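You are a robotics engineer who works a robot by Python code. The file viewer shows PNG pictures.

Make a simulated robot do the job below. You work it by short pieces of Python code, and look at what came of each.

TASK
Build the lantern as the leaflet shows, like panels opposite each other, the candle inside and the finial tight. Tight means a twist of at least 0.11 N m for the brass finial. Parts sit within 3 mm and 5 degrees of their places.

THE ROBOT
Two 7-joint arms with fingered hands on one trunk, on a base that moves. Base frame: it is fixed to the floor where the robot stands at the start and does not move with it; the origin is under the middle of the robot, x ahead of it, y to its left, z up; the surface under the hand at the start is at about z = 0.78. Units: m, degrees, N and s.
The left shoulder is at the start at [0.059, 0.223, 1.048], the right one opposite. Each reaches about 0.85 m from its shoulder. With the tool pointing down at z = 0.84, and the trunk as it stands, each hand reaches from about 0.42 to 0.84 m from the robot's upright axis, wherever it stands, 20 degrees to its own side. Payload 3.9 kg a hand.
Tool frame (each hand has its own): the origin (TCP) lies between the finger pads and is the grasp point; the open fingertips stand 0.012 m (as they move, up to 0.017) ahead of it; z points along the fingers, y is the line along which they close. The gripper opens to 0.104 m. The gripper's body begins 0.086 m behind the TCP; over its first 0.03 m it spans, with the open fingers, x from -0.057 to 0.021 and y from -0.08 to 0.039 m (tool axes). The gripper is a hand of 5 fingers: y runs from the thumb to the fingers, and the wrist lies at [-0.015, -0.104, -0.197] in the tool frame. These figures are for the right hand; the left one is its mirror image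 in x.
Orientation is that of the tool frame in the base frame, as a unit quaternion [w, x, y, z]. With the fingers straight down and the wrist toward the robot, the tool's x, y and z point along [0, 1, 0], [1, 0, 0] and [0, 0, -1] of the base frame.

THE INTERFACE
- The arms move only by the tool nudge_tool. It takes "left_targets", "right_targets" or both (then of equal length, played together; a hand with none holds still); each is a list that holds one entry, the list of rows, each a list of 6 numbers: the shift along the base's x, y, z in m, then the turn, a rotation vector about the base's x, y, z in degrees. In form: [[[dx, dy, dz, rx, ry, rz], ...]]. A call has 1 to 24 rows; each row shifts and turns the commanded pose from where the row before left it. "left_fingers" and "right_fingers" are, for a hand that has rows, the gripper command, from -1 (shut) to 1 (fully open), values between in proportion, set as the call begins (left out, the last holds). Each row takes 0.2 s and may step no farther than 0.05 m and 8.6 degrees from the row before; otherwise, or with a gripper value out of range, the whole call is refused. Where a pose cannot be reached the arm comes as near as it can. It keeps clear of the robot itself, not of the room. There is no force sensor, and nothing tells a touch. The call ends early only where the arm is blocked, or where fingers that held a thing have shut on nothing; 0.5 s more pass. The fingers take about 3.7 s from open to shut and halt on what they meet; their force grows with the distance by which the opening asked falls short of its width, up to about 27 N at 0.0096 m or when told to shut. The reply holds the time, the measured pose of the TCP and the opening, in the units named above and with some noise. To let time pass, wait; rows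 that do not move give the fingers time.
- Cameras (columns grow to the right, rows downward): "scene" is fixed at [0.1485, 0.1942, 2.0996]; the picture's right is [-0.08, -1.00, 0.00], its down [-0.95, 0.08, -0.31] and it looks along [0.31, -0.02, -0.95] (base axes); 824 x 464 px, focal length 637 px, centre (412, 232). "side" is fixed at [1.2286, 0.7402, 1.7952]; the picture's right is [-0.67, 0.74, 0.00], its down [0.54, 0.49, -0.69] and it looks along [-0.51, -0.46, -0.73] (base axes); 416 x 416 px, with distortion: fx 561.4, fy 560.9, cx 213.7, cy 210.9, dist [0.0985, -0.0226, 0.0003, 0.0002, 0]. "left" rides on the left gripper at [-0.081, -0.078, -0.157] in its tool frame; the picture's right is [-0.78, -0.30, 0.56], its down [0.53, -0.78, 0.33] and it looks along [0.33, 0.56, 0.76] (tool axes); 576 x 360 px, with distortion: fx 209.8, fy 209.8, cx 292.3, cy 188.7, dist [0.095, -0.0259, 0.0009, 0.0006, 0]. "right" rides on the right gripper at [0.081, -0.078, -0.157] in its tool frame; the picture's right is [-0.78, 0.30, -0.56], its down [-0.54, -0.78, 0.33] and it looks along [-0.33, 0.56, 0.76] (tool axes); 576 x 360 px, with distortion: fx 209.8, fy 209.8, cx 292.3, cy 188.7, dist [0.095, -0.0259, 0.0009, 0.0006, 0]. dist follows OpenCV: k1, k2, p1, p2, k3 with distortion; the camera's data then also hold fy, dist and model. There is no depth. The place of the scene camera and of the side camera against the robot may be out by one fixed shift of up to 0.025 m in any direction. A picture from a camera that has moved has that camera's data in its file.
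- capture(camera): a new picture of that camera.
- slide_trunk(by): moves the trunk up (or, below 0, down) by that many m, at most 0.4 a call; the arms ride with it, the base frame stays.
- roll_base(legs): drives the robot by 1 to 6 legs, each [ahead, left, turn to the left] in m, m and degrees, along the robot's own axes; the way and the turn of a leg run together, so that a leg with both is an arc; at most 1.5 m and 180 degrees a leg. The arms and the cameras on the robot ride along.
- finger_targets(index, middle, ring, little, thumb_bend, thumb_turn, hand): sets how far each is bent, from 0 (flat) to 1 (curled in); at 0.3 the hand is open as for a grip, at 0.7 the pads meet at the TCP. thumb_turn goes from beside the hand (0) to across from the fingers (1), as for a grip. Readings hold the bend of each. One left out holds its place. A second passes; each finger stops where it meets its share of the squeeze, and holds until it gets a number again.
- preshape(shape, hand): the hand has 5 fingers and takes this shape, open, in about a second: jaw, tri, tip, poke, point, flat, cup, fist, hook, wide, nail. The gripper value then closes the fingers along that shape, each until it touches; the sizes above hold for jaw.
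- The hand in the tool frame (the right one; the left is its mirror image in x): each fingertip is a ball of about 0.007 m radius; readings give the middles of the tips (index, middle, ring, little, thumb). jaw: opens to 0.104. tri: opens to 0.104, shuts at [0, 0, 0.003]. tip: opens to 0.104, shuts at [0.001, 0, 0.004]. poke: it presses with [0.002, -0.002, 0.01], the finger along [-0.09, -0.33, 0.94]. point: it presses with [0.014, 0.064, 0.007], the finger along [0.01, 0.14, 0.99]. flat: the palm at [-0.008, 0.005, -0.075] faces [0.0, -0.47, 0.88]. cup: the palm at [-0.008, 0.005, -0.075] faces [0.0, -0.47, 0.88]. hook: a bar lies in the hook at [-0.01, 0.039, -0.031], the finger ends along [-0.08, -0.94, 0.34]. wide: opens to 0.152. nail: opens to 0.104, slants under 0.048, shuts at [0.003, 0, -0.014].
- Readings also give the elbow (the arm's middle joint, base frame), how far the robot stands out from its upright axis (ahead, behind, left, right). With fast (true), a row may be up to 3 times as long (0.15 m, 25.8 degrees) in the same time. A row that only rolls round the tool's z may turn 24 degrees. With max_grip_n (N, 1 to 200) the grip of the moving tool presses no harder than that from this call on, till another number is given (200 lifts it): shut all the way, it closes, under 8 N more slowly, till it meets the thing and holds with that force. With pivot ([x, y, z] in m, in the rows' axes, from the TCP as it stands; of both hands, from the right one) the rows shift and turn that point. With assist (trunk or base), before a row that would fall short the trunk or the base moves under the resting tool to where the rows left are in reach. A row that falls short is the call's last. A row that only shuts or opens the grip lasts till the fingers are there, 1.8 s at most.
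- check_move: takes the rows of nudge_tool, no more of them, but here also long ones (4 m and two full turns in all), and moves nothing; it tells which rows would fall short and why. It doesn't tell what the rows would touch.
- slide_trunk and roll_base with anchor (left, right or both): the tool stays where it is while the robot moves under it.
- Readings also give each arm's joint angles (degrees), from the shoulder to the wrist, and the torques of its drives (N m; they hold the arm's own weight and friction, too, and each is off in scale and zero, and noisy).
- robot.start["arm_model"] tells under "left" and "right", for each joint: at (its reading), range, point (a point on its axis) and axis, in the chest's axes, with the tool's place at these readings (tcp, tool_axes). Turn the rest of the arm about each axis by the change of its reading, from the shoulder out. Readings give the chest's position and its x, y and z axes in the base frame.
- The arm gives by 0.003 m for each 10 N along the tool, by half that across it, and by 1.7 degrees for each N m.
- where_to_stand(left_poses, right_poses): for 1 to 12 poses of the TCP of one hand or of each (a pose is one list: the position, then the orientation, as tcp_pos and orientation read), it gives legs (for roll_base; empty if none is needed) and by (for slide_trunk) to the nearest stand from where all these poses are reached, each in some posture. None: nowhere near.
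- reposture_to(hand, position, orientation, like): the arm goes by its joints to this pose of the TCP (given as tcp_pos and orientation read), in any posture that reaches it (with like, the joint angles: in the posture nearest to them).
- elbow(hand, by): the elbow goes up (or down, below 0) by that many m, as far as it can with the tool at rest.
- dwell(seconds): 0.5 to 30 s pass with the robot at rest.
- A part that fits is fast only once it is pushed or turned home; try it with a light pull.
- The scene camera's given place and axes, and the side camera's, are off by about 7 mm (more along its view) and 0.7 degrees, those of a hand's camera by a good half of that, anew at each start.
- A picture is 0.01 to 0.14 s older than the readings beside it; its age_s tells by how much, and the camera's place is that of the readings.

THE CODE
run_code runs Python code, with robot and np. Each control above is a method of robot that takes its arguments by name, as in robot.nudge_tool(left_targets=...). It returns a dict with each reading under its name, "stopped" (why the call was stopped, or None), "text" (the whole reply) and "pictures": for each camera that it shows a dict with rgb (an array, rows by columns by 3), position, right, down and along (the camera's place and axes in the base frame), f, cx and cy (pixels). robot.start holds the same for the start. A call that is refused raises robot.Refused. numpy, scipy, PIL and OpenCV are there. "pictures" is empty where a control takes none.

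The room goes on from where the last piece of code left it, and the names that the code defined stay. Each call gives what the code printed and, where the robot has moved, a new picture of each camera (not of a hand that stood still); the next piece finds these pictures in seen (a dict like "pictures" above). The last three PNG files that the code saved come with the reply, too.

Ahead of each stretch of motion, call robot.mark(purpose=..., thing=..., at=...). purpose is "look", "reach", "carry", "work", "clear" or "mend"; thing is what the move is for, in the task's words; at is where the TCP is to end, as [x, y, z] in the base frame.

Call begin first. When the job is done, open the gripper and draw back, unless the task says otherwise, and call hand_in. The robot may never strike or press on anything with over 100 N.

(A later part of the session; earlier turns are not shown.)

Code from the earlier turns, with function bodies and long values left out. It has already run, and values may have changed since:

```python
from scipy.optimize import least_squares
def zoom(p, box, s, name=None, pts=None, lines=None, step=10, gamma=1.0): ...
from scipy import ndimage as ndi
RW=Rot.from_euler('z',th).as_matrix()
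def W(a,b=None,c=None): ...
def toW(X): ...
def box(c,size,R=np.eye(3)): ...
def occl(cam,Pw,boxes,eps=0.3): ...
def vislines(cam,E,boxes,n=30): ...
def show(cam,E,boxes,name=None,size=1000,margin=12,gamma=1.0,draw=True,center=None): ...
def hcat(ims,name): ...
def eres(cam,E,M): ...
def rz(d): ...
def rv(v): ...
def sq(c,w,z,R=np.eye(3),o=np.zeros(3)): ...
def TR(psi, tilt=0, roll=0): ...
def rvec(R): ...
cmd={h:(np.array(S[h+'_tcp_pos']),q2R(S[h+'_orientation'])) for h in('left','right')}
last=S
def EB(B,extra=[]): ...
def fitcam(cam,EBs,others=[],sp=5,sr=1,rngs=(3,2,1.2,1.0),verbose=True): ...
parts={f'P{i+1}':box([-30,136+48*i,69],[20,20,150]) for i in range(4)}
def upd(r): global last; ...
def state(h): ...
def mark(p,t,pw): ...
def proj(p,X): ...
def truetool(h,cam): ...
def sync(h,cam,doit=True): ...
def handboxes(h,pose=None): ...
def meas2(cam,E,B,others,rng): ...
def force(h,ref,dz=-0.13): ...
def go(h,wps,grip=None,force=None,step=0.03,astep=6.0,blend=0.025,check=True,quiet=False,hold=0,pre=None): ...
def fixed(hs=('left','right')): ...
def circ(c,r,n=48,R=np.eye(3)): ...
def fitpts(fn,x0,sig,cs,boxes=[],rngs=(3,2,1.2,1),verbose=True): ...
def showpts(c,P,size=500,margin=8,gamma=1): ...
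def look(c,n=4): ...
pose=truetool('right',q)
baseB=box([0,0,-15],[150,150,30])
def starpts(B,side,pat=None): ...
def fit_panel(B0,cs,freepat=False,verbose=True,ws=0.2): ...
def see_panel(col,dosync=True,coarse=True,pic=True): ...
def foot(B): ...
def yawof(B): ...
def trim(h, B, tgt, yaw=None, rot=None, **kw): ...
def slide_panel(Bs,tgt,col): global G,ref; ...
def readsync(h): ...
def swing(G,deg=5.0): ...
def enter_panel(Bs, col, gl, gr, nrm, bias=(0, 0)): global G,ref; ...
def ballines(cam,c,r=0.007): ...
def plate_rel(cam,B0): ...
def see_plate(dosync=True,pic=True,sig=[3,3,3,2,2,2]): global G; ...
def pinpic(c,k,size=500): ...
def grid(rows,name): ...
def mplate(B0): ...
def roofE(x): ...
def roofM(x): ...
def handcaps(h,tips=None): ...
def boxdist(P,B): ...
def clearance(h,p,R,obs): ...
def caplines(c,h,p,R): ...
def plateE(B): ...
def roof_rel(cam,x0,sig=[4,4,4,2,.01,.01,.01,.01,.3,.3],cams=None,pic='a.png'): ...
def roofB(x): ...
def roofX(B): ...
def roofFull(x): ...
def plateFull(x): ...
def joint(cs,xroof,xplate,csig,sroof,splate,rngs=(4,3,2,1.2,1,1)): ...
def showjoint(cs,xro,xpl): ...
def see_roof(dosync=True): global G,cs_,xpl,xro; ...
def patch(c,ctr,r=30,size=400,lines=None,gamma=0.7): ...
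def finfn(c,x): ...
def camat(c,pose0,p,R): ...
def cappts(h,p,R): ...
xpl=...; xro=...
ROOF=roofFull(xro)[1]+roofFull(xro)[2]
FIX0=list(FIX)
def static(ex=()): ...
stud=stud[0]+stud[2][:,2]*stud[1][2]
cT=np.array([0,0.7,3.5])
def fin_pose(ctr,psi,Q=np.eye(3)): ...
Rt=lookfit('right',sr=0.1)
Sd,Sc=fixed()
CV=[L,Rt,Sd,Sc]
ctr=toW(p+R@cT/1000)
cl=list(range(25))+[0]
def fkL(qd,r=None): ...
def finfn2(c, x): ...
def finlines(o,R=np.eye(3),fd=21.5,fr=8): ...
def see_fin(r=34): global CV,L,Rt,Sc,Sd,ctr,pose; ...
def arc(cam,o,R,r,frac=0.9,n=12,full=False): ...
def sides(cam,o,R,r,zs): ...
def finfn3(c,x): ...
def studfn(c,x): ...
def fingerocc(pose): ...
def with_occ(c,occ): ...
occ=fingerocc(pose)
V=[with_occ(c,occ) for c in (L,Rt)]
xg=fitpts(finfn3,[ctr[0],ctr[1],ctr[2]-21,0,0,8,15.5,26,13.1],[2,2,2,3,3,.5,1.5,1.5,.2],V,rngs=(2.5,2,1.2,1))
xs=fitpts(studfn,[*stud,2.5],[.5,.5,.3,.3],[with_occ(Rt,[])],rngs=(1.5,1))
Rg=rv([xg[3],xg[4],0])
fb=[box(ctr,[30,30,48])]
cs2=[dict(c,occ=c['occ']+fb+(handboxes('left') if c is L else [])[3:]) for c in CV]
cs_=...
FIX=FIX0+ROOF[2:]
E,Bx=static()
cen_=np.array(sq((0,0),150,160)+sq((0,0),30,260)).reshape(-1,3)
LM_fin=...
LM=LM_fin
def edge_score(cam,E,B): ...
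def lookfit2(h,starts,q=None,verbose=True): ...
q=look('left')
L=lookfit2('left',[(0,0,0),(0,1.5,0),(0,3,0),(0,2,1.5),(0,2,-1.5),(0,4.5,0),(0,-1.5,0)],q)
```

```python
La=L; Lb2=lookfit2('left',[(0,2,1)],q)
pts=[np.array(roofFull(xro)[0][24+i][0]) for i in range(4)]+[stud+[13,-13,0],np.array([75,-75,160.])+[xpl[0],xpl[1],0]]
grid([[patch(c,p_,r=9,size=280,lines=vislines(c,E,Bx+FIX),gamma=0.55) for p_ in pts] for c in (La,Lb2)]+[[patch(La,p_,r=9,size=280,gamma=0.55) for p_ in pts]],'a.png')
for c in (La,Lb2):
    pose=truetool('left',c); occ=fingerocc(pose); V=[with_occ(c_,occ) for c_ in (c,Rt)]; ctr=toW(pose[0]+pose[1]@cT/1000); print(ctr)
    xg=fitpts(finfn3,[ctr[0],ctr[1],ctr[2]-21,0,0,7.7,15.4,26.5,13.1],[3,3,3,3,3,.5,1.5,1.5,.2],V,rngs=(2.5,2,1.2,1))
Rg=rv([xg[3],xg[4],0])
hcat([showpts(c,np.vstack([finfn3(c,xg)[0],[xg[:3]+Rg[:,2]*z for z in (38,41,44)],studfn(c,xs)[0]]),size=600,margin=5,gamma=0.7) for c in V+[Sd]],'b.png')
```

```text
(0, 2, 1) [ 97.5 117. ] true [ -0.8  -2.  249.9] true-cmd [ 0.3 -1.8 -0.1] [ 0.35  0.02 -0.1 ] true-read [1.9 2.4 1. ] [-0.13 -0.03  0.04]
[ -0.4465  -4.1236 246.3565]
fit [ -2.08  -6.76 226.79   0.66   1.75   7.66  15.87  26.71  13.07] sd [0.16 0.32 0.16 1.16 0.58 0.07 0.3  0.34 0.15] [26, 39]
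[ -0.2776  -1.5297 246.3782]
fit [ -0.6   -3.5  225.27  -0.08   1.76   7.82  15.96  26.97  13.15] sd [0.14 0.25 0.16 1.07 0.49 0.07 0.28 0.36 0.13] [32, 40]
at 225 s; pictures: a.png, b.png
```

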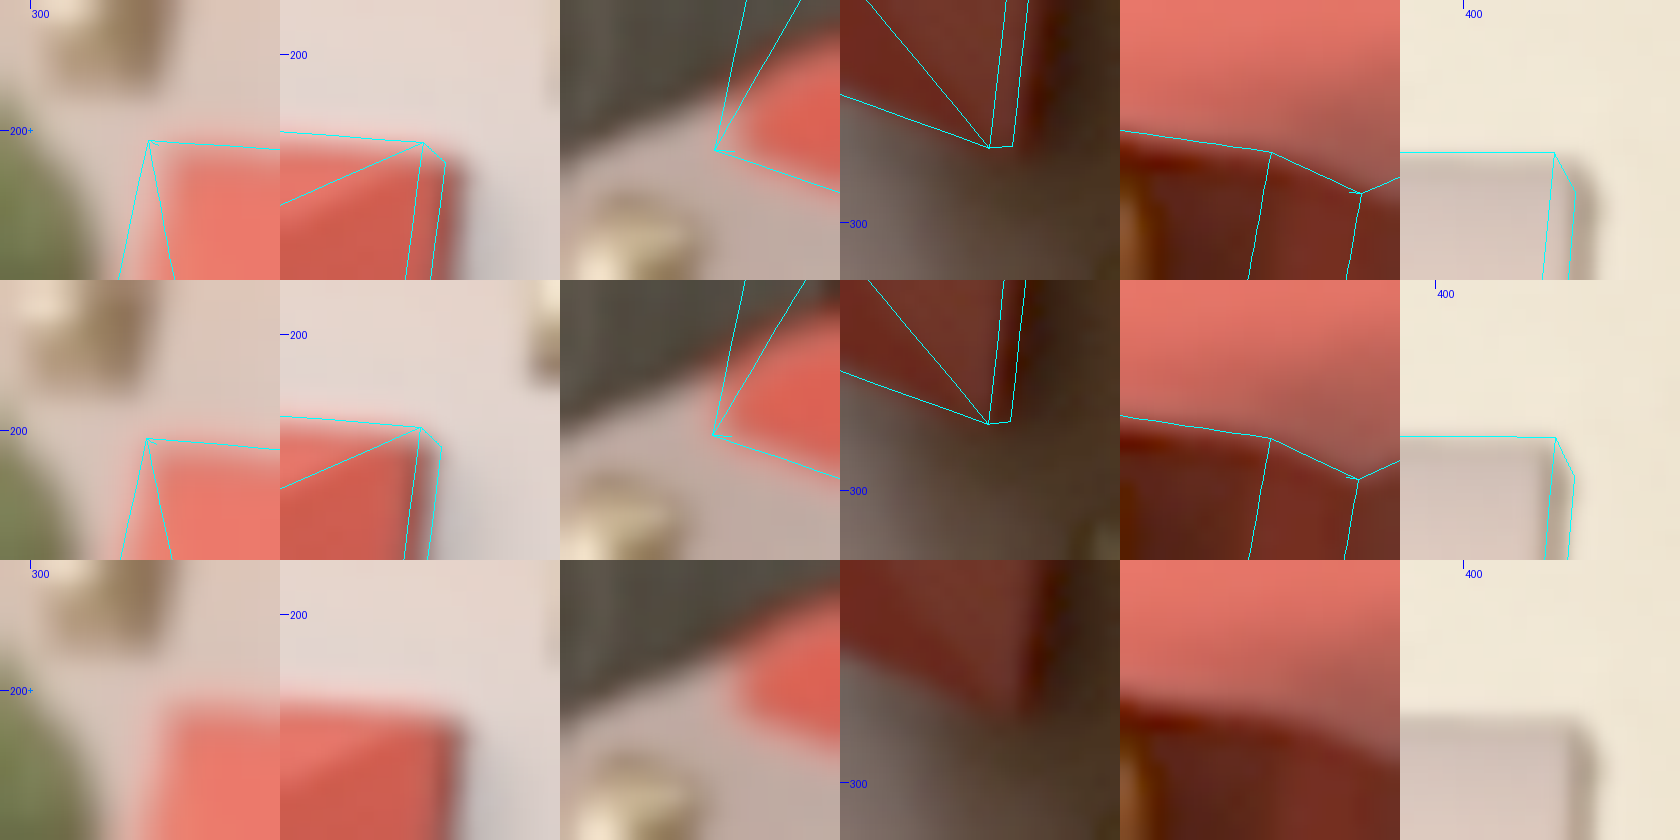

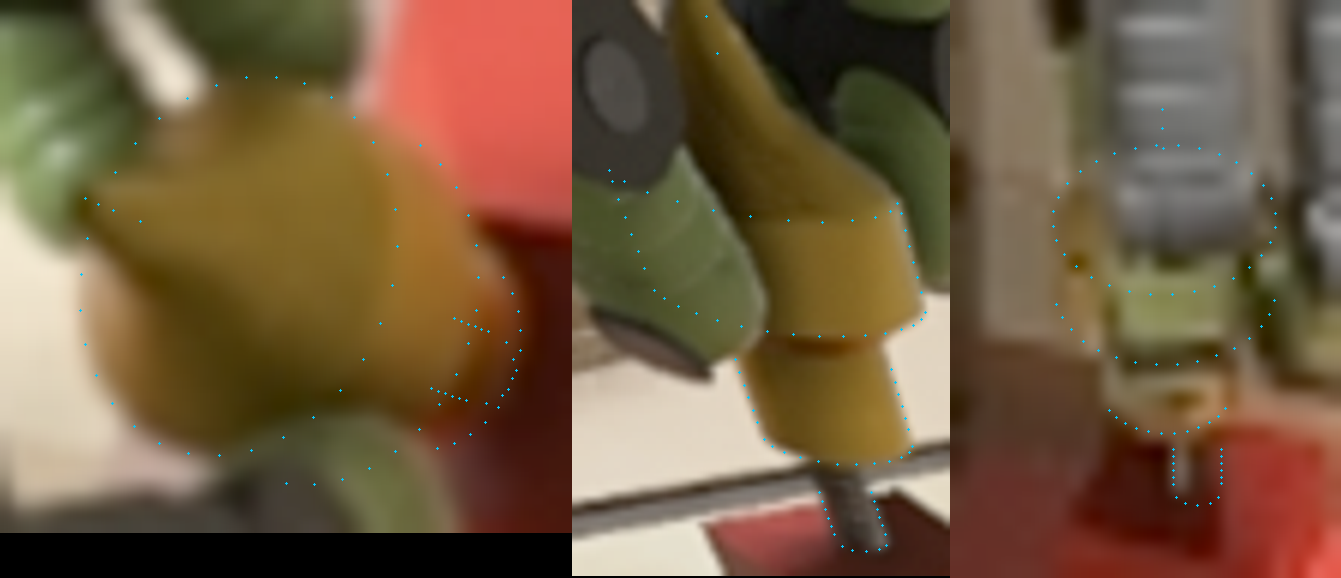

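```python
L=Lb2; sync('left',L)
ft=np.array([-0.35,-2.9,225.0]); stud=np.array([-0.35,0.35,210.1])
def fin_move(ft,tgt,Q=np.eye(3),pose=None):
    p,R=pose or cmd['left']; return np.array(tgt,float)+Q@(toW(p)-ft),RW@Q@RW.T@R
Gf=((RW.T@cmd['left'][1]).T@(ft-toW(cmd['left'][0])),(RW.T@cmd['left'][1]).T@Rg[:,2]); print(Gf)
ref=dict(last)
go('left',[fin_move(ft,(stud[0],stud[1],221.6),rv([0,-1.8,0]))],step=0.002,astep=0.8)
FD=xg[5:9].copy()
def static(ex=()):
    E,B=EB([baseB]+[v for k,v in parts.items() if k not in ex])
    Er,Br,_=roofFull(xro); return E+Er,B+Br
def good_edges(cam):
    # drop the lower edges of eave and plate where they lie within 3.5 px of the upper ones, and those upper ones too
    E,B=static(); keep=[]
    U=[proj(cam,W(np.array(e))) for e in E]
    vis=[occl(cam,np.linspace(e[0],e[1],7)[1:-1],B+FIX).mean()>0.3 for e in E]
    for i,e in enumerate(E):
        if not vis[i]: continue
        if any(j!=i and vis[j] and min(np.abs(U[i]-U[j]).max(),np.abs(U[i]-U[j][::-1]).max())<3.5 for j in range(len(E))): continue
        keep.append(e)
    return keep,B
def lookfit3(h,extra=[],dosync=False,start=(0,0,0)):
    o='left' if h=='right' else 'right'
    q=look(h); q['occ']=handboxes(o); q['position']=np.array(q['position'])+RW@np.array(start,float)/1000
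    E,B=good_edges(q)
    q=fitcam(q,(E,[]),FIX+extra+[(b[0],b[1]-0.05,b[2]) for b in B],sp=2.5,sr=0.1,rngs=(3,2,1.5,1),verbose=False)
    E,B=static(); q=fitcam(q,(E,B),FIX+extra,sp=0.5,sr=0.05,rngs=(0.9,0.9),verbose=False)
    sync(h,q,dosync); return q
def circum():
    T=np.array(last['left_fingertips'])[[0,1,4]]*1000; A_=2*(T[:2,:2]-T[2,:2]); b_=(T[:2,:2]**2).sum(1)-(T[2,:2]**2).sum(); c=np.linalg.solve(A_,b_); return np.array([*c,T[:,2].mean()])
def see_fin(x0=None,held_=True,sig=[2,2,2,2,2],r=32):
    global L,Rt,Sd,Sc,CV,pose,xg
    fb=[box(toW(cmd['left'][0])-[0,0,4],[32,32,46])]
    Rt=lookfit3('right',fb); L=lookfit3('left',fb); Sd,Sc=fixed(); CV=[L,Rt,Sd,Sc]
    pose=truetool('left',L); Rw=RW.T@pose[1]
    if x0 is None:
        f0=toW(pose[0])+Rw@Gf[0]; n=Rw@Gf[1]; x0=[*f0,-np.degrees(n[1]),np.degrees(n[0])]; print('foot by hand',np.round(x0,2),'tips centre',(toW(pose[0])+Rw@circum()).round(2))
    V=[with_occ(c,fingerocc(pose)) for c in (L,Rt)]
    xg=fitpts(finfn3,[*x0,*FD],list(sig)+[.01]*4,V,rngs=(2.5,2,1.2,1))
    Rg=rv([xg[3],xg[4],0]); o=xg[:3]
    ln=[W(circ(o+Rg[:,2]*z,r_,25,Rg)[cl]) for z,r_ in ((0,FD[0]),(FD[1],FD[3]),(FD[2],FD[3]),(44,1.2))]+[W(circ(stud+[0,0,z],2.8,25)[cl]) for z in (0,9.7)]
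    grid([[patch(c,o+[0,0,10],r=r,size=450,lines=l) for c in CV[:3]] for l in (None,ln)],'a.png')
    return xg
see_fin()
```

```text
true [ -0.8  -2.  249.9] true-cmd [ 0.3 -1.8 -0.1] [ 0.35  0.02 -0.1 ] true-read [1.9 2.4 1. ] [-0.13 -0.03  0.04]
(array([-1.1781, -0.2331, 24.8694]), array([-0.0118,  0.029 , -0.9995]))
left t 226.7 W [ -1.5  -0.2 245.9] err [ 0.2 -1.5 -0.6] [-0.2   0.33 -0.16] gap 0.0208 
  q [145.3, 4.1, -110.4, 81.5, 102.1, -100.3, 113.7] tau [13.87, 3.73, 3.91, -4.84, -0.71, -0.34, -0.03]
true [  11.8 -157.4  149.5] true-cmd [ 0.  -0.1 -0.5] [-0.02  0.06 -0.05] true-read [ 1.6  0.4 -1.2] [ 0.02 -0.06  0.12]
true [ -1.1   1.5 246.9] true-cmd [0.5 0.2 0.5] [-0.24  0.15 -0.01] true-read [0.4 1.7 1. ] [-0.04 -0.18  0.15]
foot by hand [  0.12   0.46 222.09  -0.32   0.12] tips centre [ -0.21   1.03 243.39]
fit [ -0.22  -0.   222.33  -0.23  -0.26   7.82  15.96  26.97  13.15] sd [0.13 0.23 0.14 0.46 0.42 0.01 0.01 0.01 0.01] [32, 41]
at 227 s; pictures: scene, left, side, a.png
```

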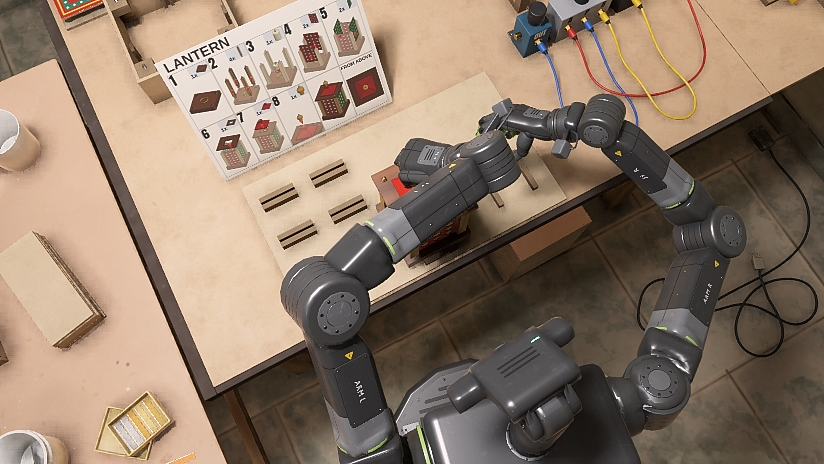

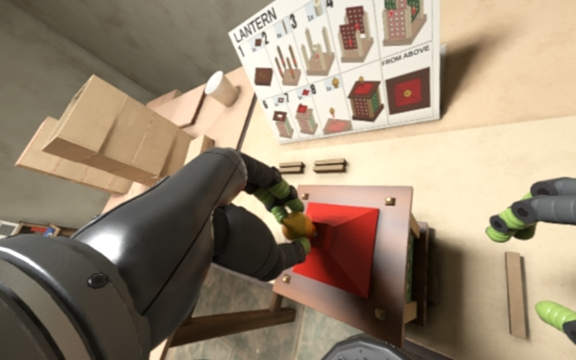

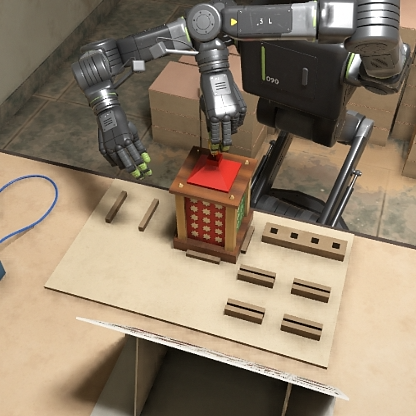

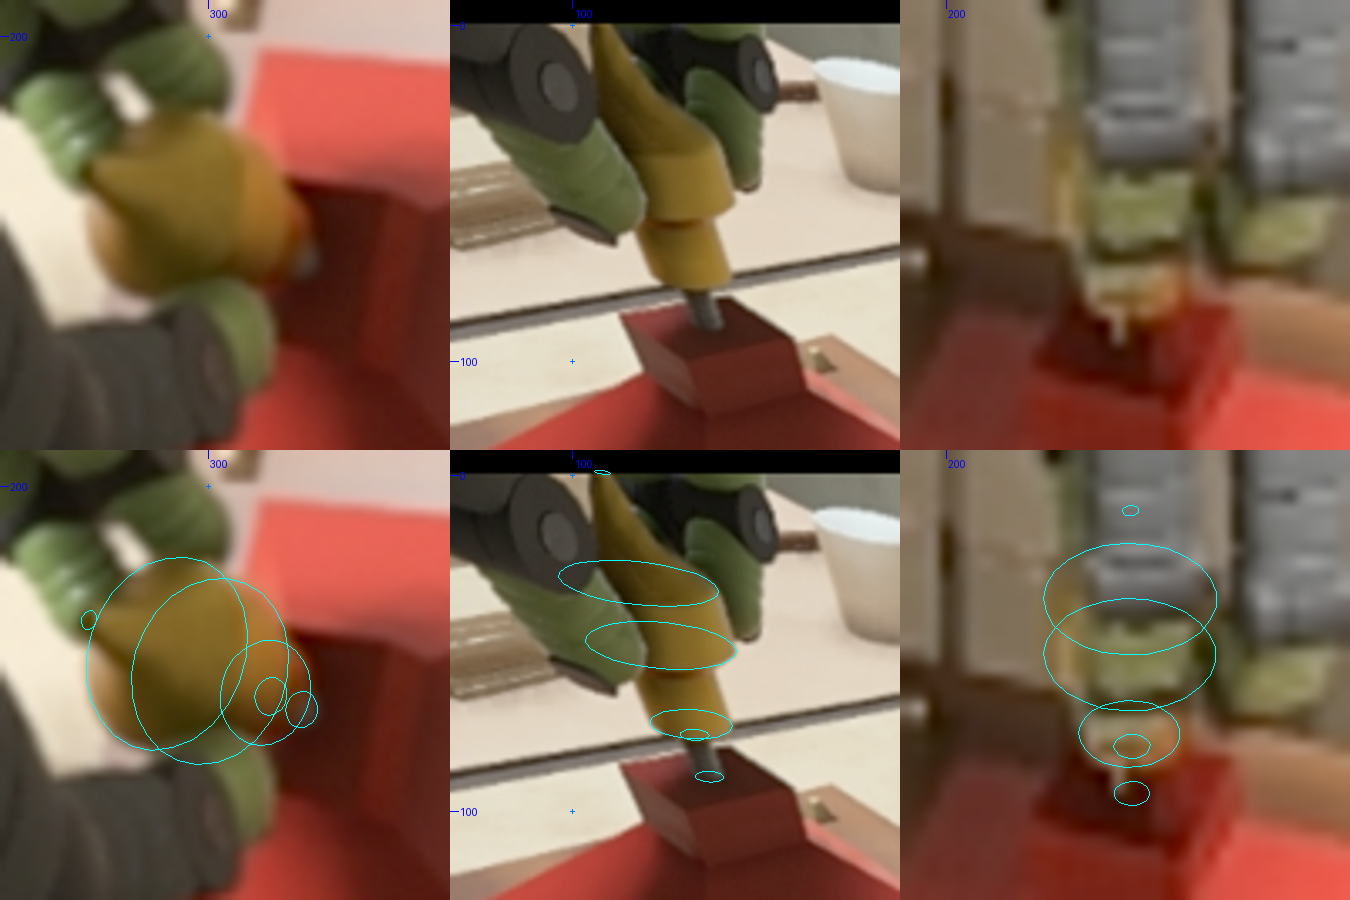

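```python
sync('left',L)
ref=dict(last); ref_free=dict(last)
go('left',[],pre=[(-0.1,0.05,-1.5),(0,0,-1.5),(0,0,-1.3),(0,0,-1.2)])
force('left',ref,-0.02)
see_fin()
```

```text
true [ -1.1   1.5 246.9] true-cmd [0.5 0.2 0.5] [-0.24  0.15 -0.01] true-read [0.4 1.7 1. ] [-0.04 -0.18  0.15]
left t 227.8 W [ -3.1   0.8 240.3] err [-1.9 -0.7 -1.1] [ 0.04  0.18 -0.15] gap 0.0208 
  q [144.8, 4.2, -110.6, 82.3, 101.7, -99.9, 114.4] tau [13.11, 3.63, 3.54, -4.54, -0.86, -0.3, 0.06]
  F on hand (W) [-1.4 -0.1  1.3] dtau [-0.76 -0.1  -0.37  0.3  -0.15  0.04  0.09]
true [  11.5 -157.4  149.6] true-cmd [-0.3 -0.  -0.4] [ 0.04 -0.05 -0.04] true-read [ 1.7  0.5 -1.3] [ 0.08 -0.17  0.13]
true [ -1.4   1.6 240.8] true-cmd [-0.2 -0.  -0.6] [-0.   -0.21  0.05] true-read [1.7 0.7 0.5] [-0.05 -0.39  0.2 ]
foot by hand [ -0.05   0.51 215.97  -0.32  -0.09] tips centre [ -0.39   1.15 237.58]
fit [ -0.48  -0.05 216.22  -0.76   0.22   7.82  15.96  26.97  13.15] sd [0.12 0.17 0.13 0.38 0.39 0.01 0.01 0.01 0.01] [34, 44]
at 228 s; pictures: scene, left, side, a.png
```

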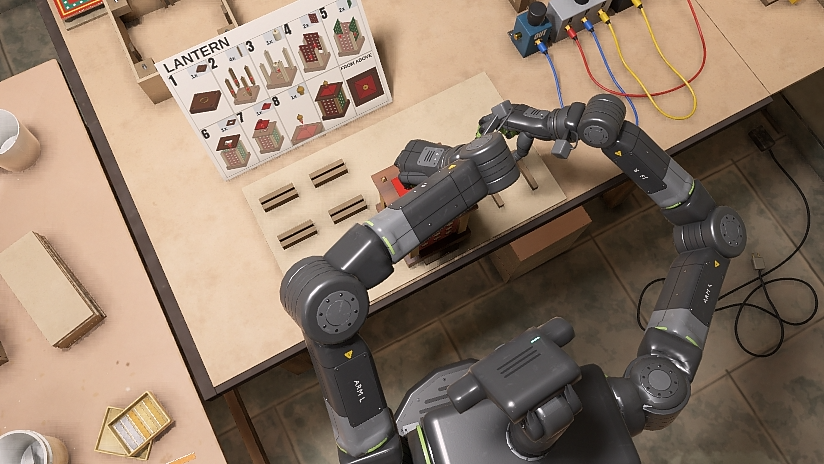

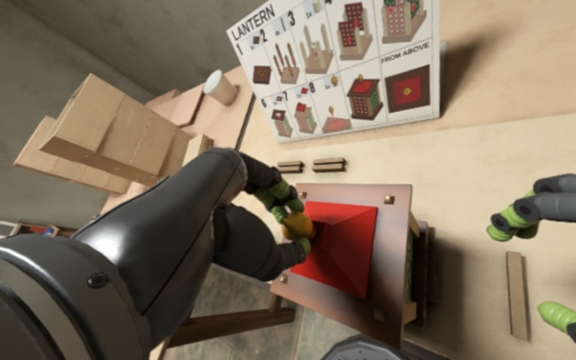

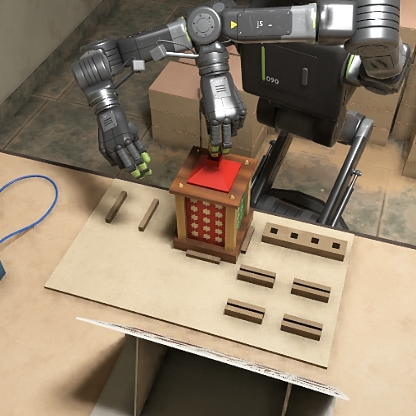

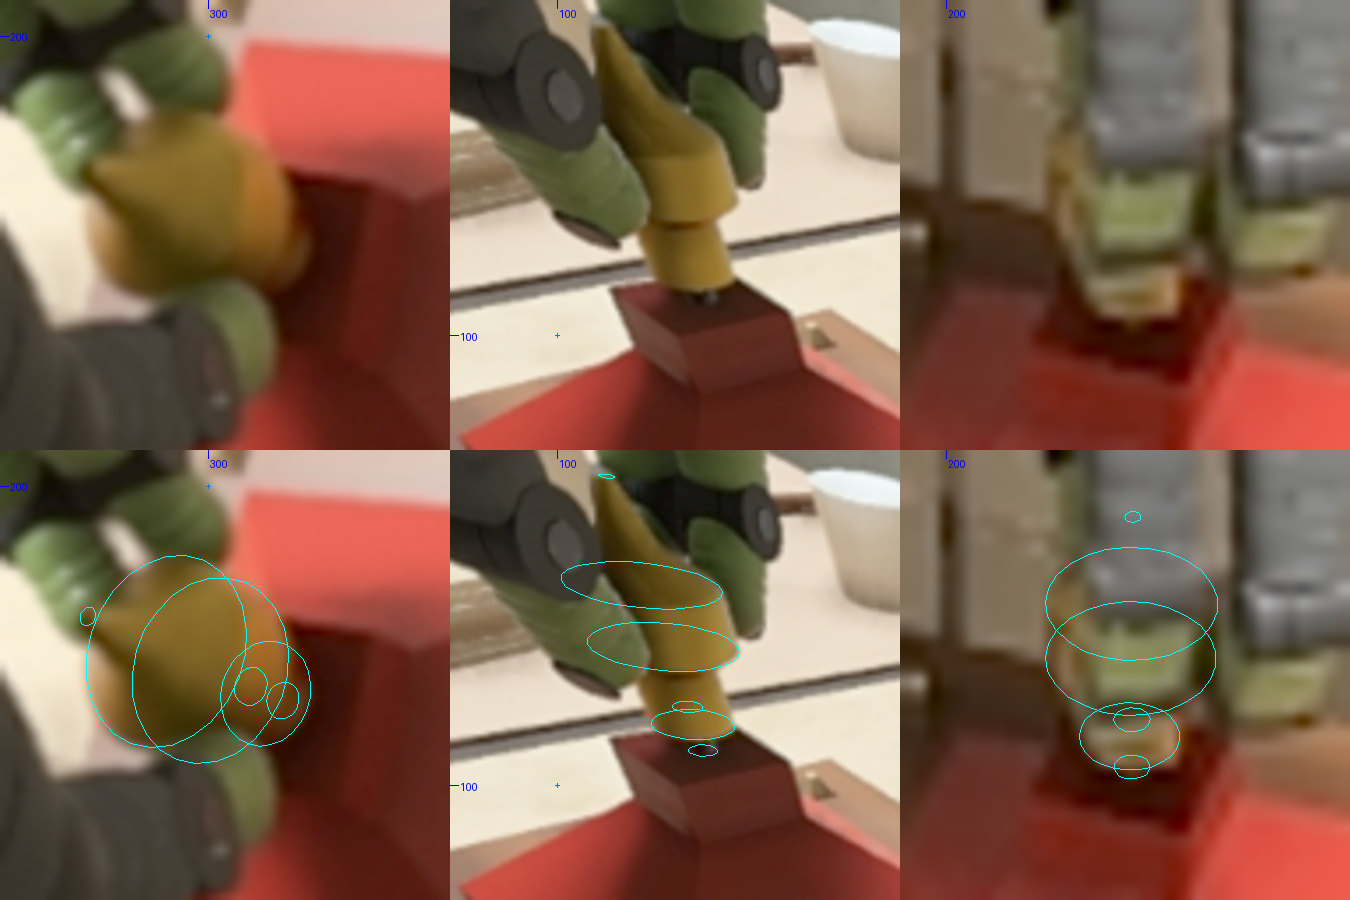

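```python
ref=dict(last)
go('left',[],pre=[(0,0,-1.5),(0,0,-1.5),(0,0,-1.4)])
force('left',ref,-0.02)
see_fin(); print(last['left_fingertips'])
```

```text
left t 228.5 W [ -3.    0.3 238.4] err [-1.8 -1.2  1.4] [-0.11  0.    0.1 ] gap 0.0208 
  q [144.7, 4.4, -110.6, 82.8, 101.6, -99.7, 115.0] tau [11.14, 2.37, 3.43, -3.23, -0.21, -0.29, -0.02]
  F on hand (W) [ 1.4 -0.1  3.4] dtau [-1.97 -1.26 -0.11  1.31  0.65  0.01 -0.08]
true [  11.6 -157.5  149.6] true-cmd [-0.2 -0.2 -0.4] [ 0.09 -0.02 -0.08] true-read [ 1.8  0.3 -1.5] [ 0.13 -0.13  0.09]
true [ -1.7   1.2 238.6] true-cmd [-0.5 -0.4  1.6] [ 0.1  -0.32  0.05] true-read [1.2 0.9 0.2] [ 0.21 -0.32 -0.04]
foot by hand [ -0.38   0.2  213.75  -0.22  -0.2 ] tips centre [ -0.4   -0.78 235.06]
fit [ -0.99  -0.6  214.74  -0.19   0.87   7.82  15.96  26.97  13.15] sd [0.15 0.21 0.13 0.41 0.42 0.01 0.01 0.01 0.01] [32, 42]
[[-0.0091, 0.0172, 0.0041], [0.0088, 0.0148, 0.0037], [0.0248, -0.0039, -0.0647], [0.0367, -0.0052, -0.0702], [0.0008, -0.0186, 0.0029]]
at 228 s; pictures: scene, side, a.png
```

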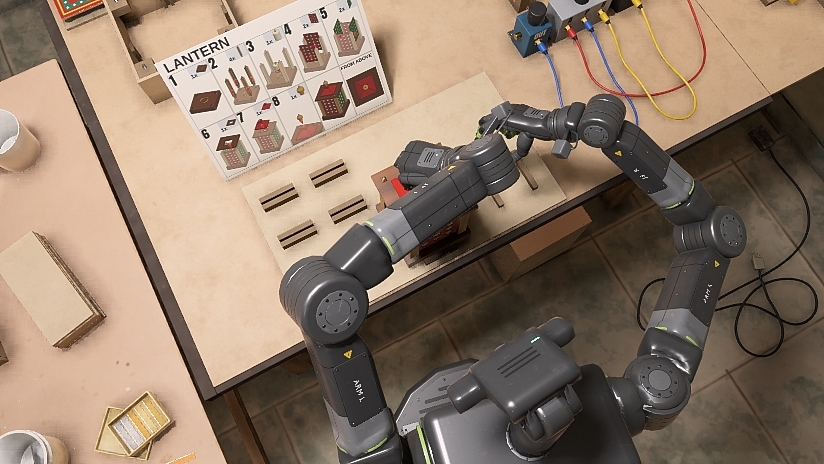

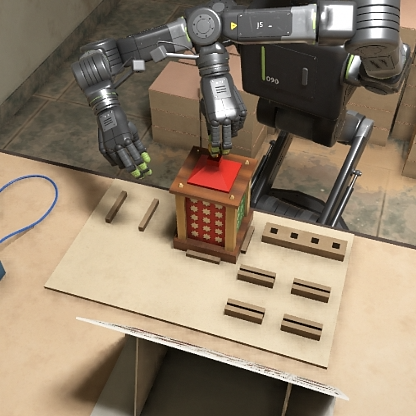

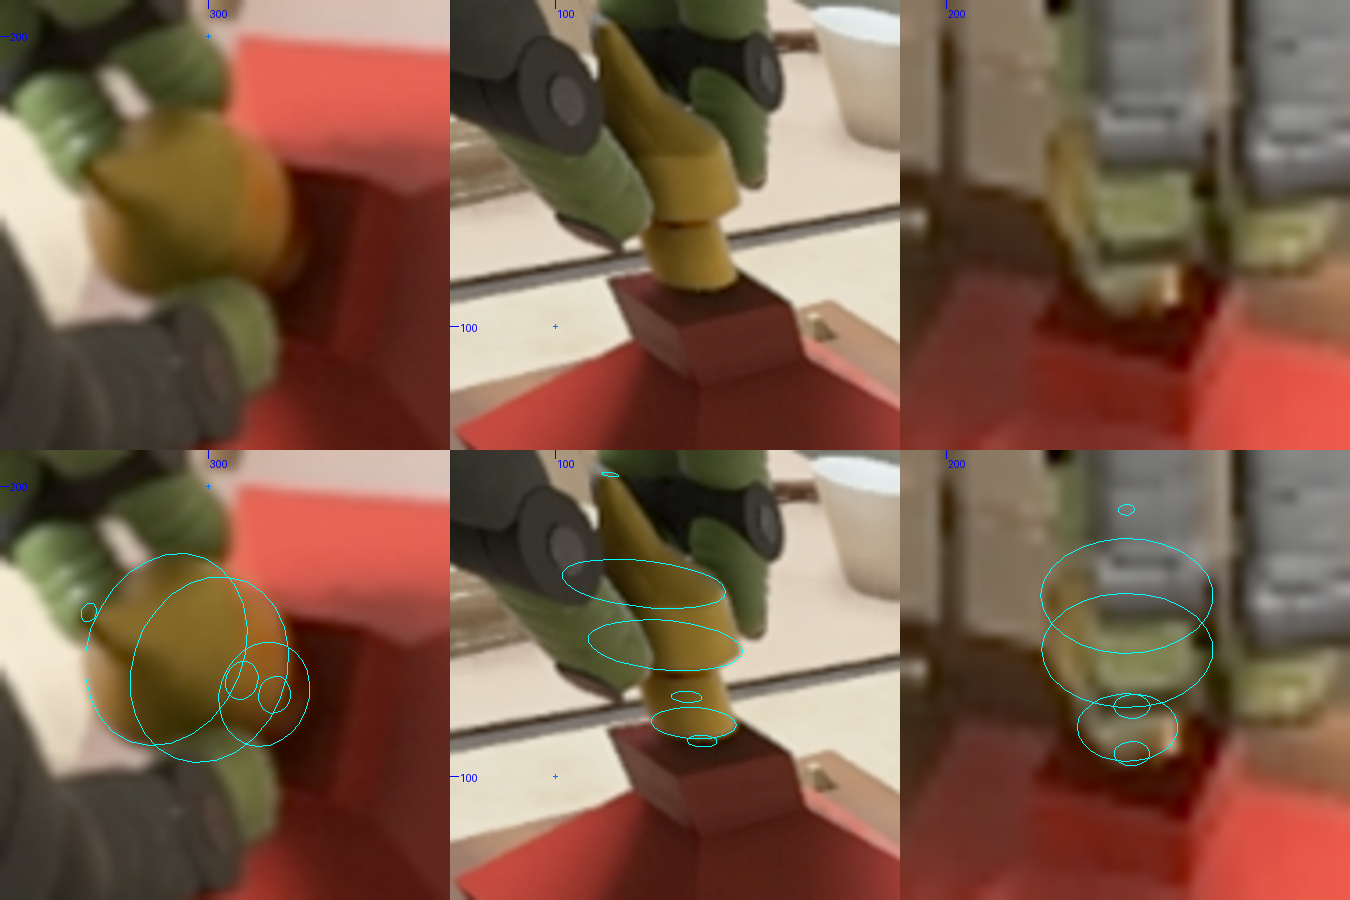

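```python
def psi_now(): 
    y=(RW.T@cmd['left'][1])[:,1]; return np.degrees(np.arctan2(y[1],y[0]))
def twist(deg,d=(0,0,0),grip=None,force_=None,astep=8.5,ax=None,hold=0):
    ax=np.array([stud[0],stud[1],0]) if ax is None else np.array([ax[0],ax[1],0])
    n=int(np.ceil(abs(deg)/astep)); p0,R0=toW(cmd['left'][0]),cmd['left'][1]; rows=[]; pv=cmd['left'][0]
    for i in range(1,n+1):
        p=W(ax+rz(deg*i/n)@(p0-ax)+np.array(d,float)*i/n); rows.append([*map(float,p-pv),*map(float,RW[:,2]*deg/n)]); pv=p
    rows+=[[0.]*6]*hold
    assert len(rows)<=24
    t=robot.check_move(left_targets=[rows])['text']
    if not t.startswith('every'): raise RuntimeError(t)
    kw={}
    if grip is not None: kw['left_fingers']=grip
    if force_ is not None: kw['max_grip_n']=force_
    r=upd(robot.nudge_tool(left_targets=[rows],**kw))
    if r['stopped']: print(r['text']); readsync('left'); raise RuntimeError('stopped')
    cmd['left']=(pv,RW@rz(deg)@RW.T@R0); state('left'); print('psi',round(psi_now(),1),'tips',[last['left_fingertips'][i] for i in(0,1,4)])
def roofcheck():
    global FIX
    FIX=FIX0; fb=[box(stud+[0,0,24],[30,30,48])]
    cs2=[dict(c,occ=c['occ']+fb) for c in CV]
    try: a,b,c=joint(cs2[1:],xro,xpl,[(1.5,.1),(.3,.02),(.3,.02)],[3,3,1,3,.01,.01,.01,.01,1,1,.01],[3,3,.3,2,.01,.01,.1,.1],rngs=(3,2,1.2,1))
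    finally: FIX=FIX0+ROOF[2:]
    return a,b,c
p=toW(cmd['left'][0]); mark('work','finial',p-[0,0,1])
twist(-59.5,(0,0,-0.3))
see_fin(); _=roofcheck()
```

```text
left t 230.2 W [ -1.9   0.8 238.7] err [-2.1 -0.9  2. ] [ 0.27 -0.1   0.4 ] gap 0.0215 
  q [139.1, 25.0, -101.1, 99.7, 91.1, -72.6, 66.2] tau [11.23, -0.04, 4.72, -2.77, -0.37, 0.3, -0.06]
psi -23.6 tips [[-0.0091, 0.0172, 0.0041], [0.0088, 0.0148, 0.0037], [-0.0003, -0.0176, 0.0019]]
true [  11.9 -156.8  149.4] true-cmd [ 0.1  0.5 -0.6] [ 0.03  0.02 -0.07] true-read [ 2.2 -0.  -0.6] [ 0.07 -0.1   0.1 ]
true [ -0.2   1.9 238.5] true-cmd [-0.4  0.2  1.8] [ 0.18 -0.42  0.5 ] true-read [ 1.7  1.  -0.2] [-0.09 -0.31  0.11]
foot by hand [ -0.26   0.37 213.65   0.12  -0.08] tips centre [ -0.58  -0.43 235.3 ]
fit [ -0.61  -0.   214.27  -0.5    0.39   7.82  15.96  26.97  13.15] sd [0.13 0.22 0.11 0.44 0.4  0.01 0.01 0.01 0.01] [25, 41]
roof [ -0.3    0.35 166.13  -0.67  92.    25.9   30.3   43.9    0.17  -0.37   5.53]
plate [ -0.66  -0.07 159.89  -0.3  149.88   9.21   0.05  -0.3 ]
cams [[0.05, -0.34, -0.25, 0.07, 0.01, -0.0], [0.26, 0.12, -0.05, 0.01, -0.01, -0.0], [-0.02, -0.09, 0.05, -0.0, -0.0, -0.01]]
[(85, 0.17), (123, 0.12), (169, 0.22), (31, 0.33), (47, 0.16), (98, 0.26), (0, None), (22, 0.2), (24, 0.15)]
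at 230 s; pictures: scene, left, side, a.png
```

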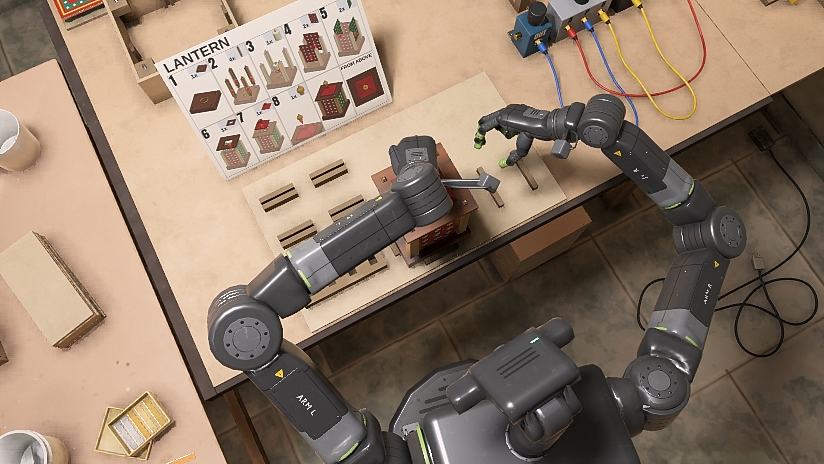

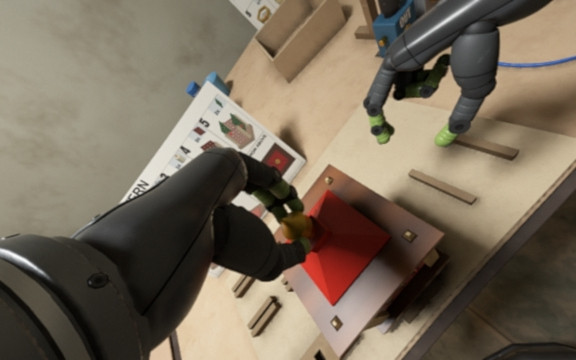

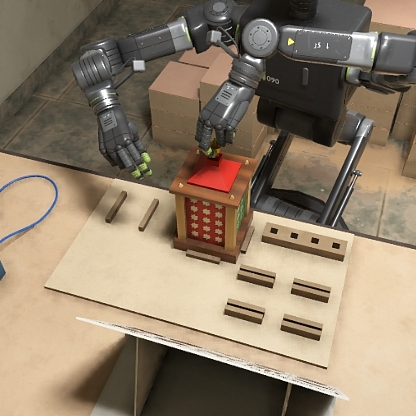

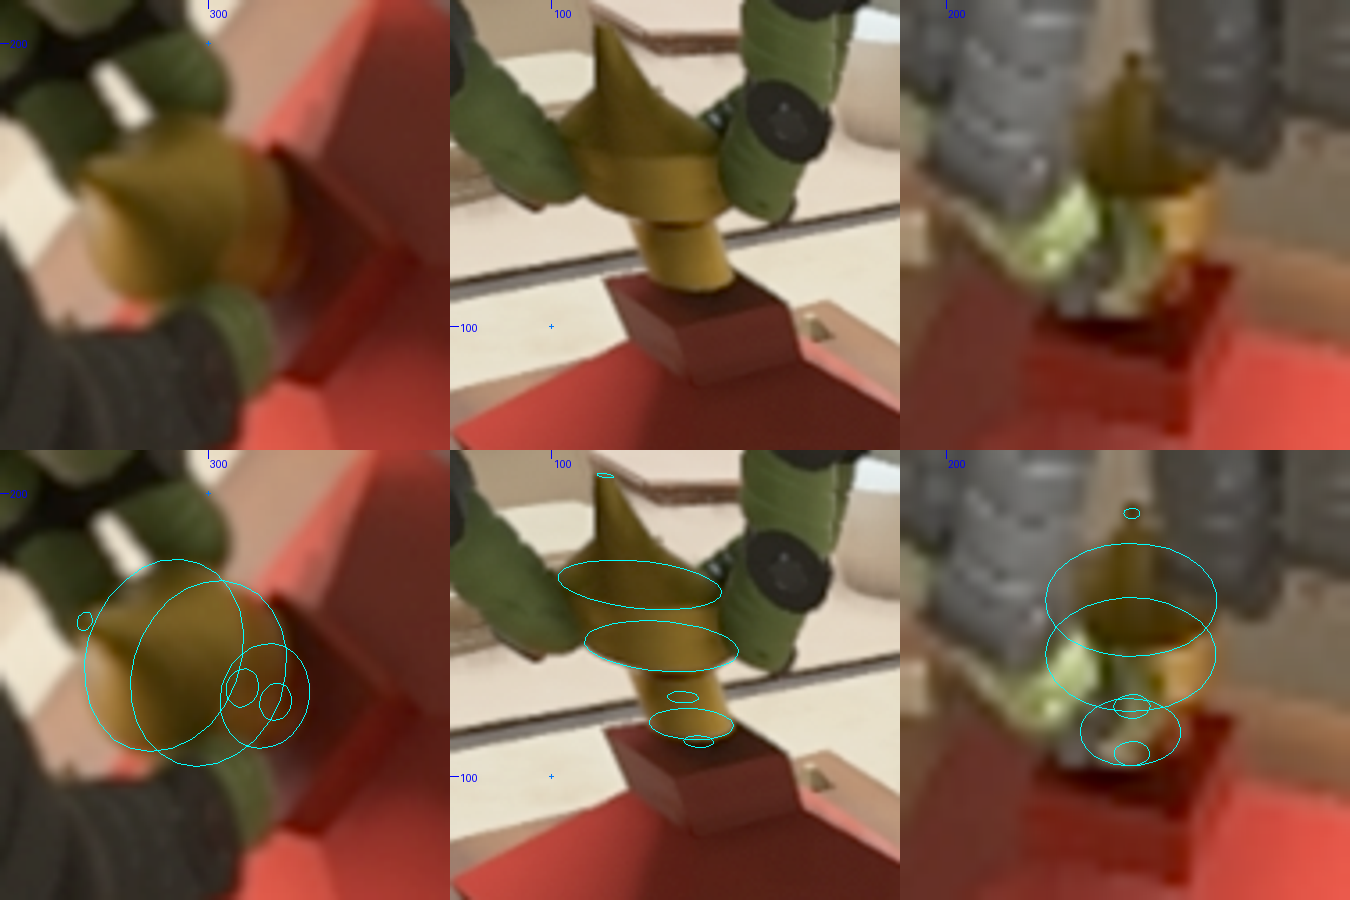

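```python
hist=[]
def finz(tag=''):
    global xr_now
    a,b,c=roofcheck(); xr_now=(a,b)
    K=roofFull(a)[1][0]; s=K[0]+K[2][:,2]*K[1][2]
    x=fitpts(finfn3,[s[0],s[1],xg[2],a[8],a[9],*FD],[.01,.01,3,.01,.01]+[.01]*4,[with_occ(c[0],fingerocc(pose))],rngs=(2,1.2,1),verbose=False)
    print('boss top',s.round(2),'gap under the finial',round(x[2]-s[2],2)); hist.append((tag,round(x[2]-s[2],2))); return x[2]-s[2]
finz(60)
twist(-119,(0,0,-0.6))
see_fin(); finz(179)
```

```text
roof [ -0.3    0.35 166.13  -0.67  92.    25.9   30.3   43.9    0.17  -0.37   5.53]
plate [ -0.66  -0.07 159.89  -0.3  149.88   9.21   0.05  -0.3 ]
cams [[0.05, -0.34, -0.25, 0.07, 0.01, -0.0], [0.26, 0.12, -0.05, 0.01, -0.01, -0.0], [-0.02, -0.09, 0.05, -0.0, -0.0, -0.01]]
[(85, 0.17), (123, 0.12), (169, 0.22), (31, 0.33), (47, 0.16), (98, 0.26), (0, None), (22, 0.2), (24, 0.15)]
boss top [ -0.59   0.22 210.03] gap under the finial 4.32
left t 233.5 W [ -1.4  -0.9 238.2] err [-1.9 -0.1  2.1] [-0.01 -0.17  0.35] gap 0.0201 
  q [114.3, 10.1, -73.9, 48.8, 129.4, -108.1, -74.1] tau [15.68, -0.59, 3.71, 0.41, 0.59, -0.07, -0.02]
psi -142.6 tips [[-0.0091, 0.0172, 0.0041], [0.0088, 0.0148, 0.0037], [0.0009, -0.0184, 0.0035]]
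true [  12.8 -157.1  149.5] true-cmd [ 1.   0.2 -0.5] [ 0.04  0.22 -0.01] true-read [ 3.3 -0.  -0.7] [0.08 0.1  0.16]
true [  0.6  -0.4 238.5] true-cmd [0.1 0.4 2.3] [ 0.02 -0.09  0.45] true-read [2.  0.5 0.3] [0.03 0.08 0.1 ]
foot by hand [ -0.6    0.62 213.62   0.34  -0.2 ] tips centre [ -0.84   1.48 234.74]
fit [  0.53   1.24 213.64   3.19  -1.2    7.82  15.96  26.97  13.15] sd [0.19 0.3  0.1  0.61 0.46 0.01 0.01 0.01 0.01] [31, 29]
roof [ -0.43   0.27 166.26  -0.74  92.    25.9   30.3   43.9    0.3   -0.21   5.53]
plate [ -1.    -0.1  159.73  -0.51 149.87   9.21   0.02  -0.22]
cams [[0.15, -0.1, -0.13, 0.01, 0.03, 0.03], [0.61, 0.13, -0.25, 0.02, -0.01, 0.0], [-0.15, 0.16, 4.03, 0.01, 0.04, -0.0]]
[(94, 0.19), (121, 0.15), (169, 0.24), (26, 0.28), (48, 0.26), (89, 0.25), (34, 0.18), (40, 0.31), (73, 0.15)]
boss top [ -0.59   0.04 210.16] gap under the finial 3.69
at 234 s; pictures: scene, left, side, a.png
```

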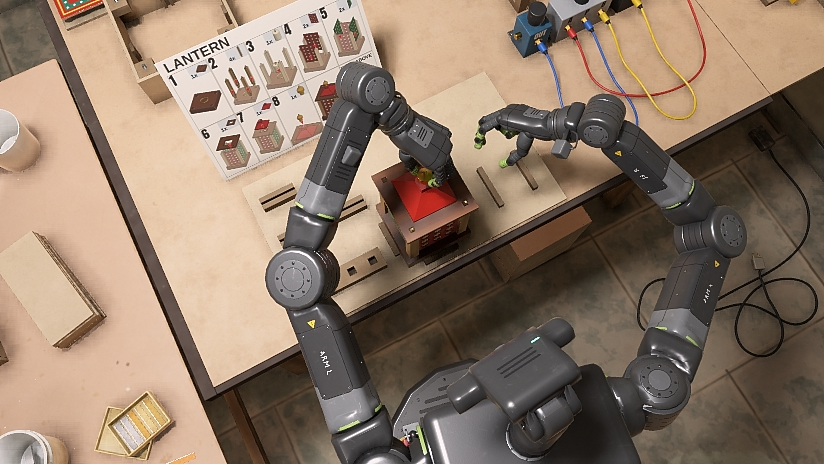

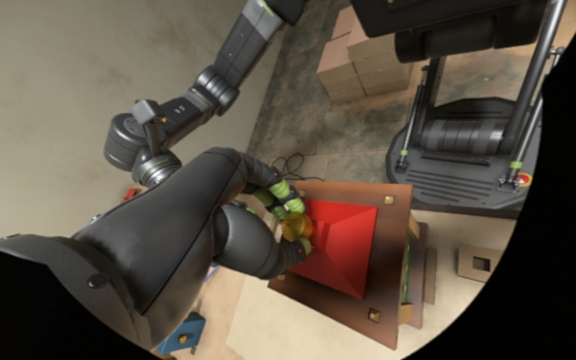

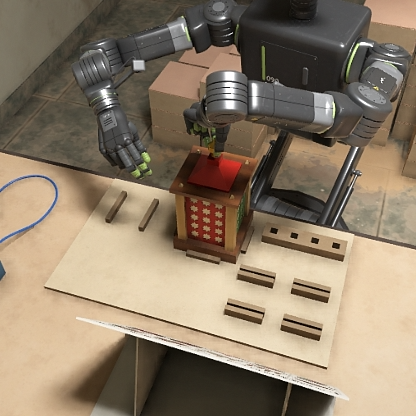

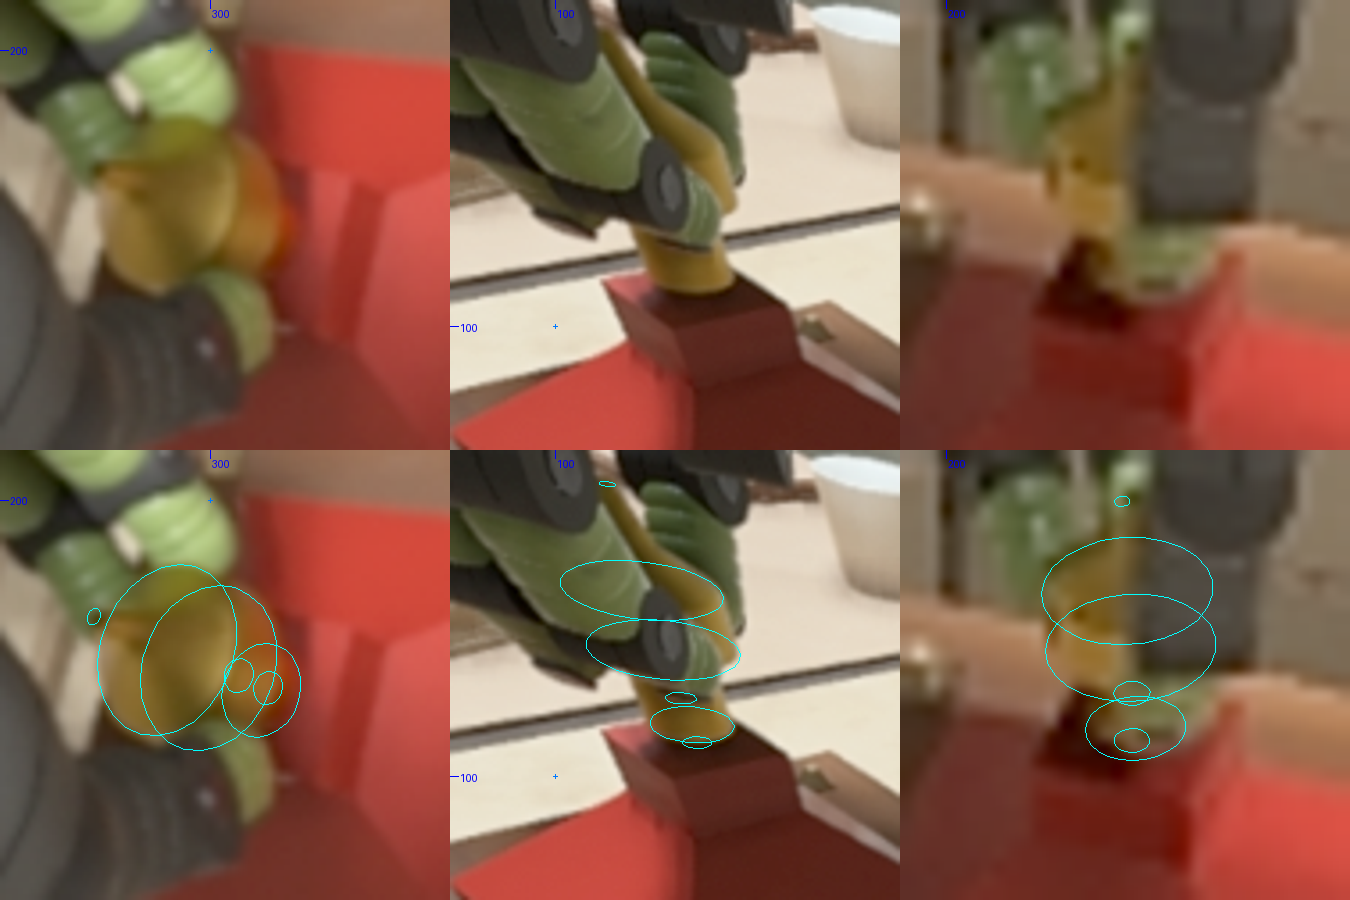

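```python
qq=np.array(last['left_joint angles'])
def segd(P,a,b): t=np.clip((P-a)@(b-a)/((b-a)@(b-a)),0,1); return np.linalg.norm(P-a-t*(b-a))
for ps in (-142,-135,-128,-120,-112,-105,-98,-90):
    pt,Rt_=W(np.array([0,0,238.])),TR(ps)
    def f(q):
        p,R,_=fkL(q); return np.concatenate([(p-pt)*1000,rvec(R@Rt_.T)*3,(q-qq)*0.01])
    qq=least_squares(f,qq).x; p,R,pts=fkL(qq)
    print(ps,qq.round(0),round(segd(p+R@np.array([-.085,-.084,-.166]),pts[4],pts[5])*1000))
hcat([zoom(Sc,(280,50,470,260),3.5,gamma=0.7,step=50),zoom(Sd,(170,40,400,200),3.5,gamma=0.7,step=50)],'a.png')
print(last['text'])
```

```text
-142 [ 114.   11.  -74.   50.  129. -107.  -74.] 26
-135 [ 114.   14.  -74.   55.  128. -102.  -67.] 40
-128 [114.  17. -75.  60. 128. -97. -60.] 54
-120 [115.  20. -75.  65. 126. -92. -52.] 69
-112 [115.  22. -76.  70. 124. -87. -44.] 81
-105 [116.  24. -78.  74. 122. -83. -37.] 91
-98 [117.  26. -79.  78. 120. -79. -29.] 98
-90 [119.  28. -81.  82. 117. -75. -19.] 104
time_s: 233.5
left_tcp_pos: [0.5813, 0.1361, 1.0571]
left_orientation: [0.009, 0.97, -0.241, -0.009]
left_finger_gap: 0.0201
left_shape: tri
left_bend: [0.63, 0.64, 1.0, 1.0, 0.62, 1.0]
left_fingertips: [[-0.0091, 0.0172, 0.0041], [0.0088, 0.0148, 0.0037], [0.0248, -0.0039, -0.0647], [0.0367, -0.0052, -0.0702], [0.0009, -0.0184, 0.0035]]
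left_joint angles: [114.3, 10.1, -73.9, 48.8, 129.4, -108.1, -74.1]
left_joint torques: [15.68, -0.59, 3.71, 0.41, 0.59, -0.07, -0.02]
left_elbow: [0.3924, 0.3397, 1.1346]
right_tcp_pos: [0.6556, -0.0017, 0.9691]
right_orientation: [-0.19, 0.36, 0.898, 0.169]
right_finger_gap: 0.0417
right_shape: tri
right_bend: [0.54, 0.54, 0.95, 0.96, 0.54, 1.0]
right_fingertips: [[0.0084, 0.0279, 0.0047], [-0.0081, 0.0282, 0.0045], [-0.025, -0.007, -0.055], [-0.037, -0.008, -0.0614], [-0.0004, -0.0294, 0.003]]
right_joint angles: [81.9, 46.9, -50.7, 95.2, -84.9, 65.2, -163.0]
right_joint torques: [16.18, 1.5, 5.86, 0.47, 0.31, -1.01, -0.09]
right_elbow: [0.4512, -0.3759, 0.9872]
left joints allow a turn about the tool's z of: [10.0, -220.0]
trunk travel left (down, up): [-0.172, 0.22]
robot x, y, heading: [0.0812, 0.0132, 11.7]
stands out: [0.663, 0.424, 0.337, 0.533]
chest position: [0.1027, 0.0121, 1.0534]
chest axes: [[0.9639, 0.2019, -0.1734], [-0.2048, 0.9788, 0.0011], [0.1699, 0.0345, 0.9849]]
at 234 s; pictures: a.png
```

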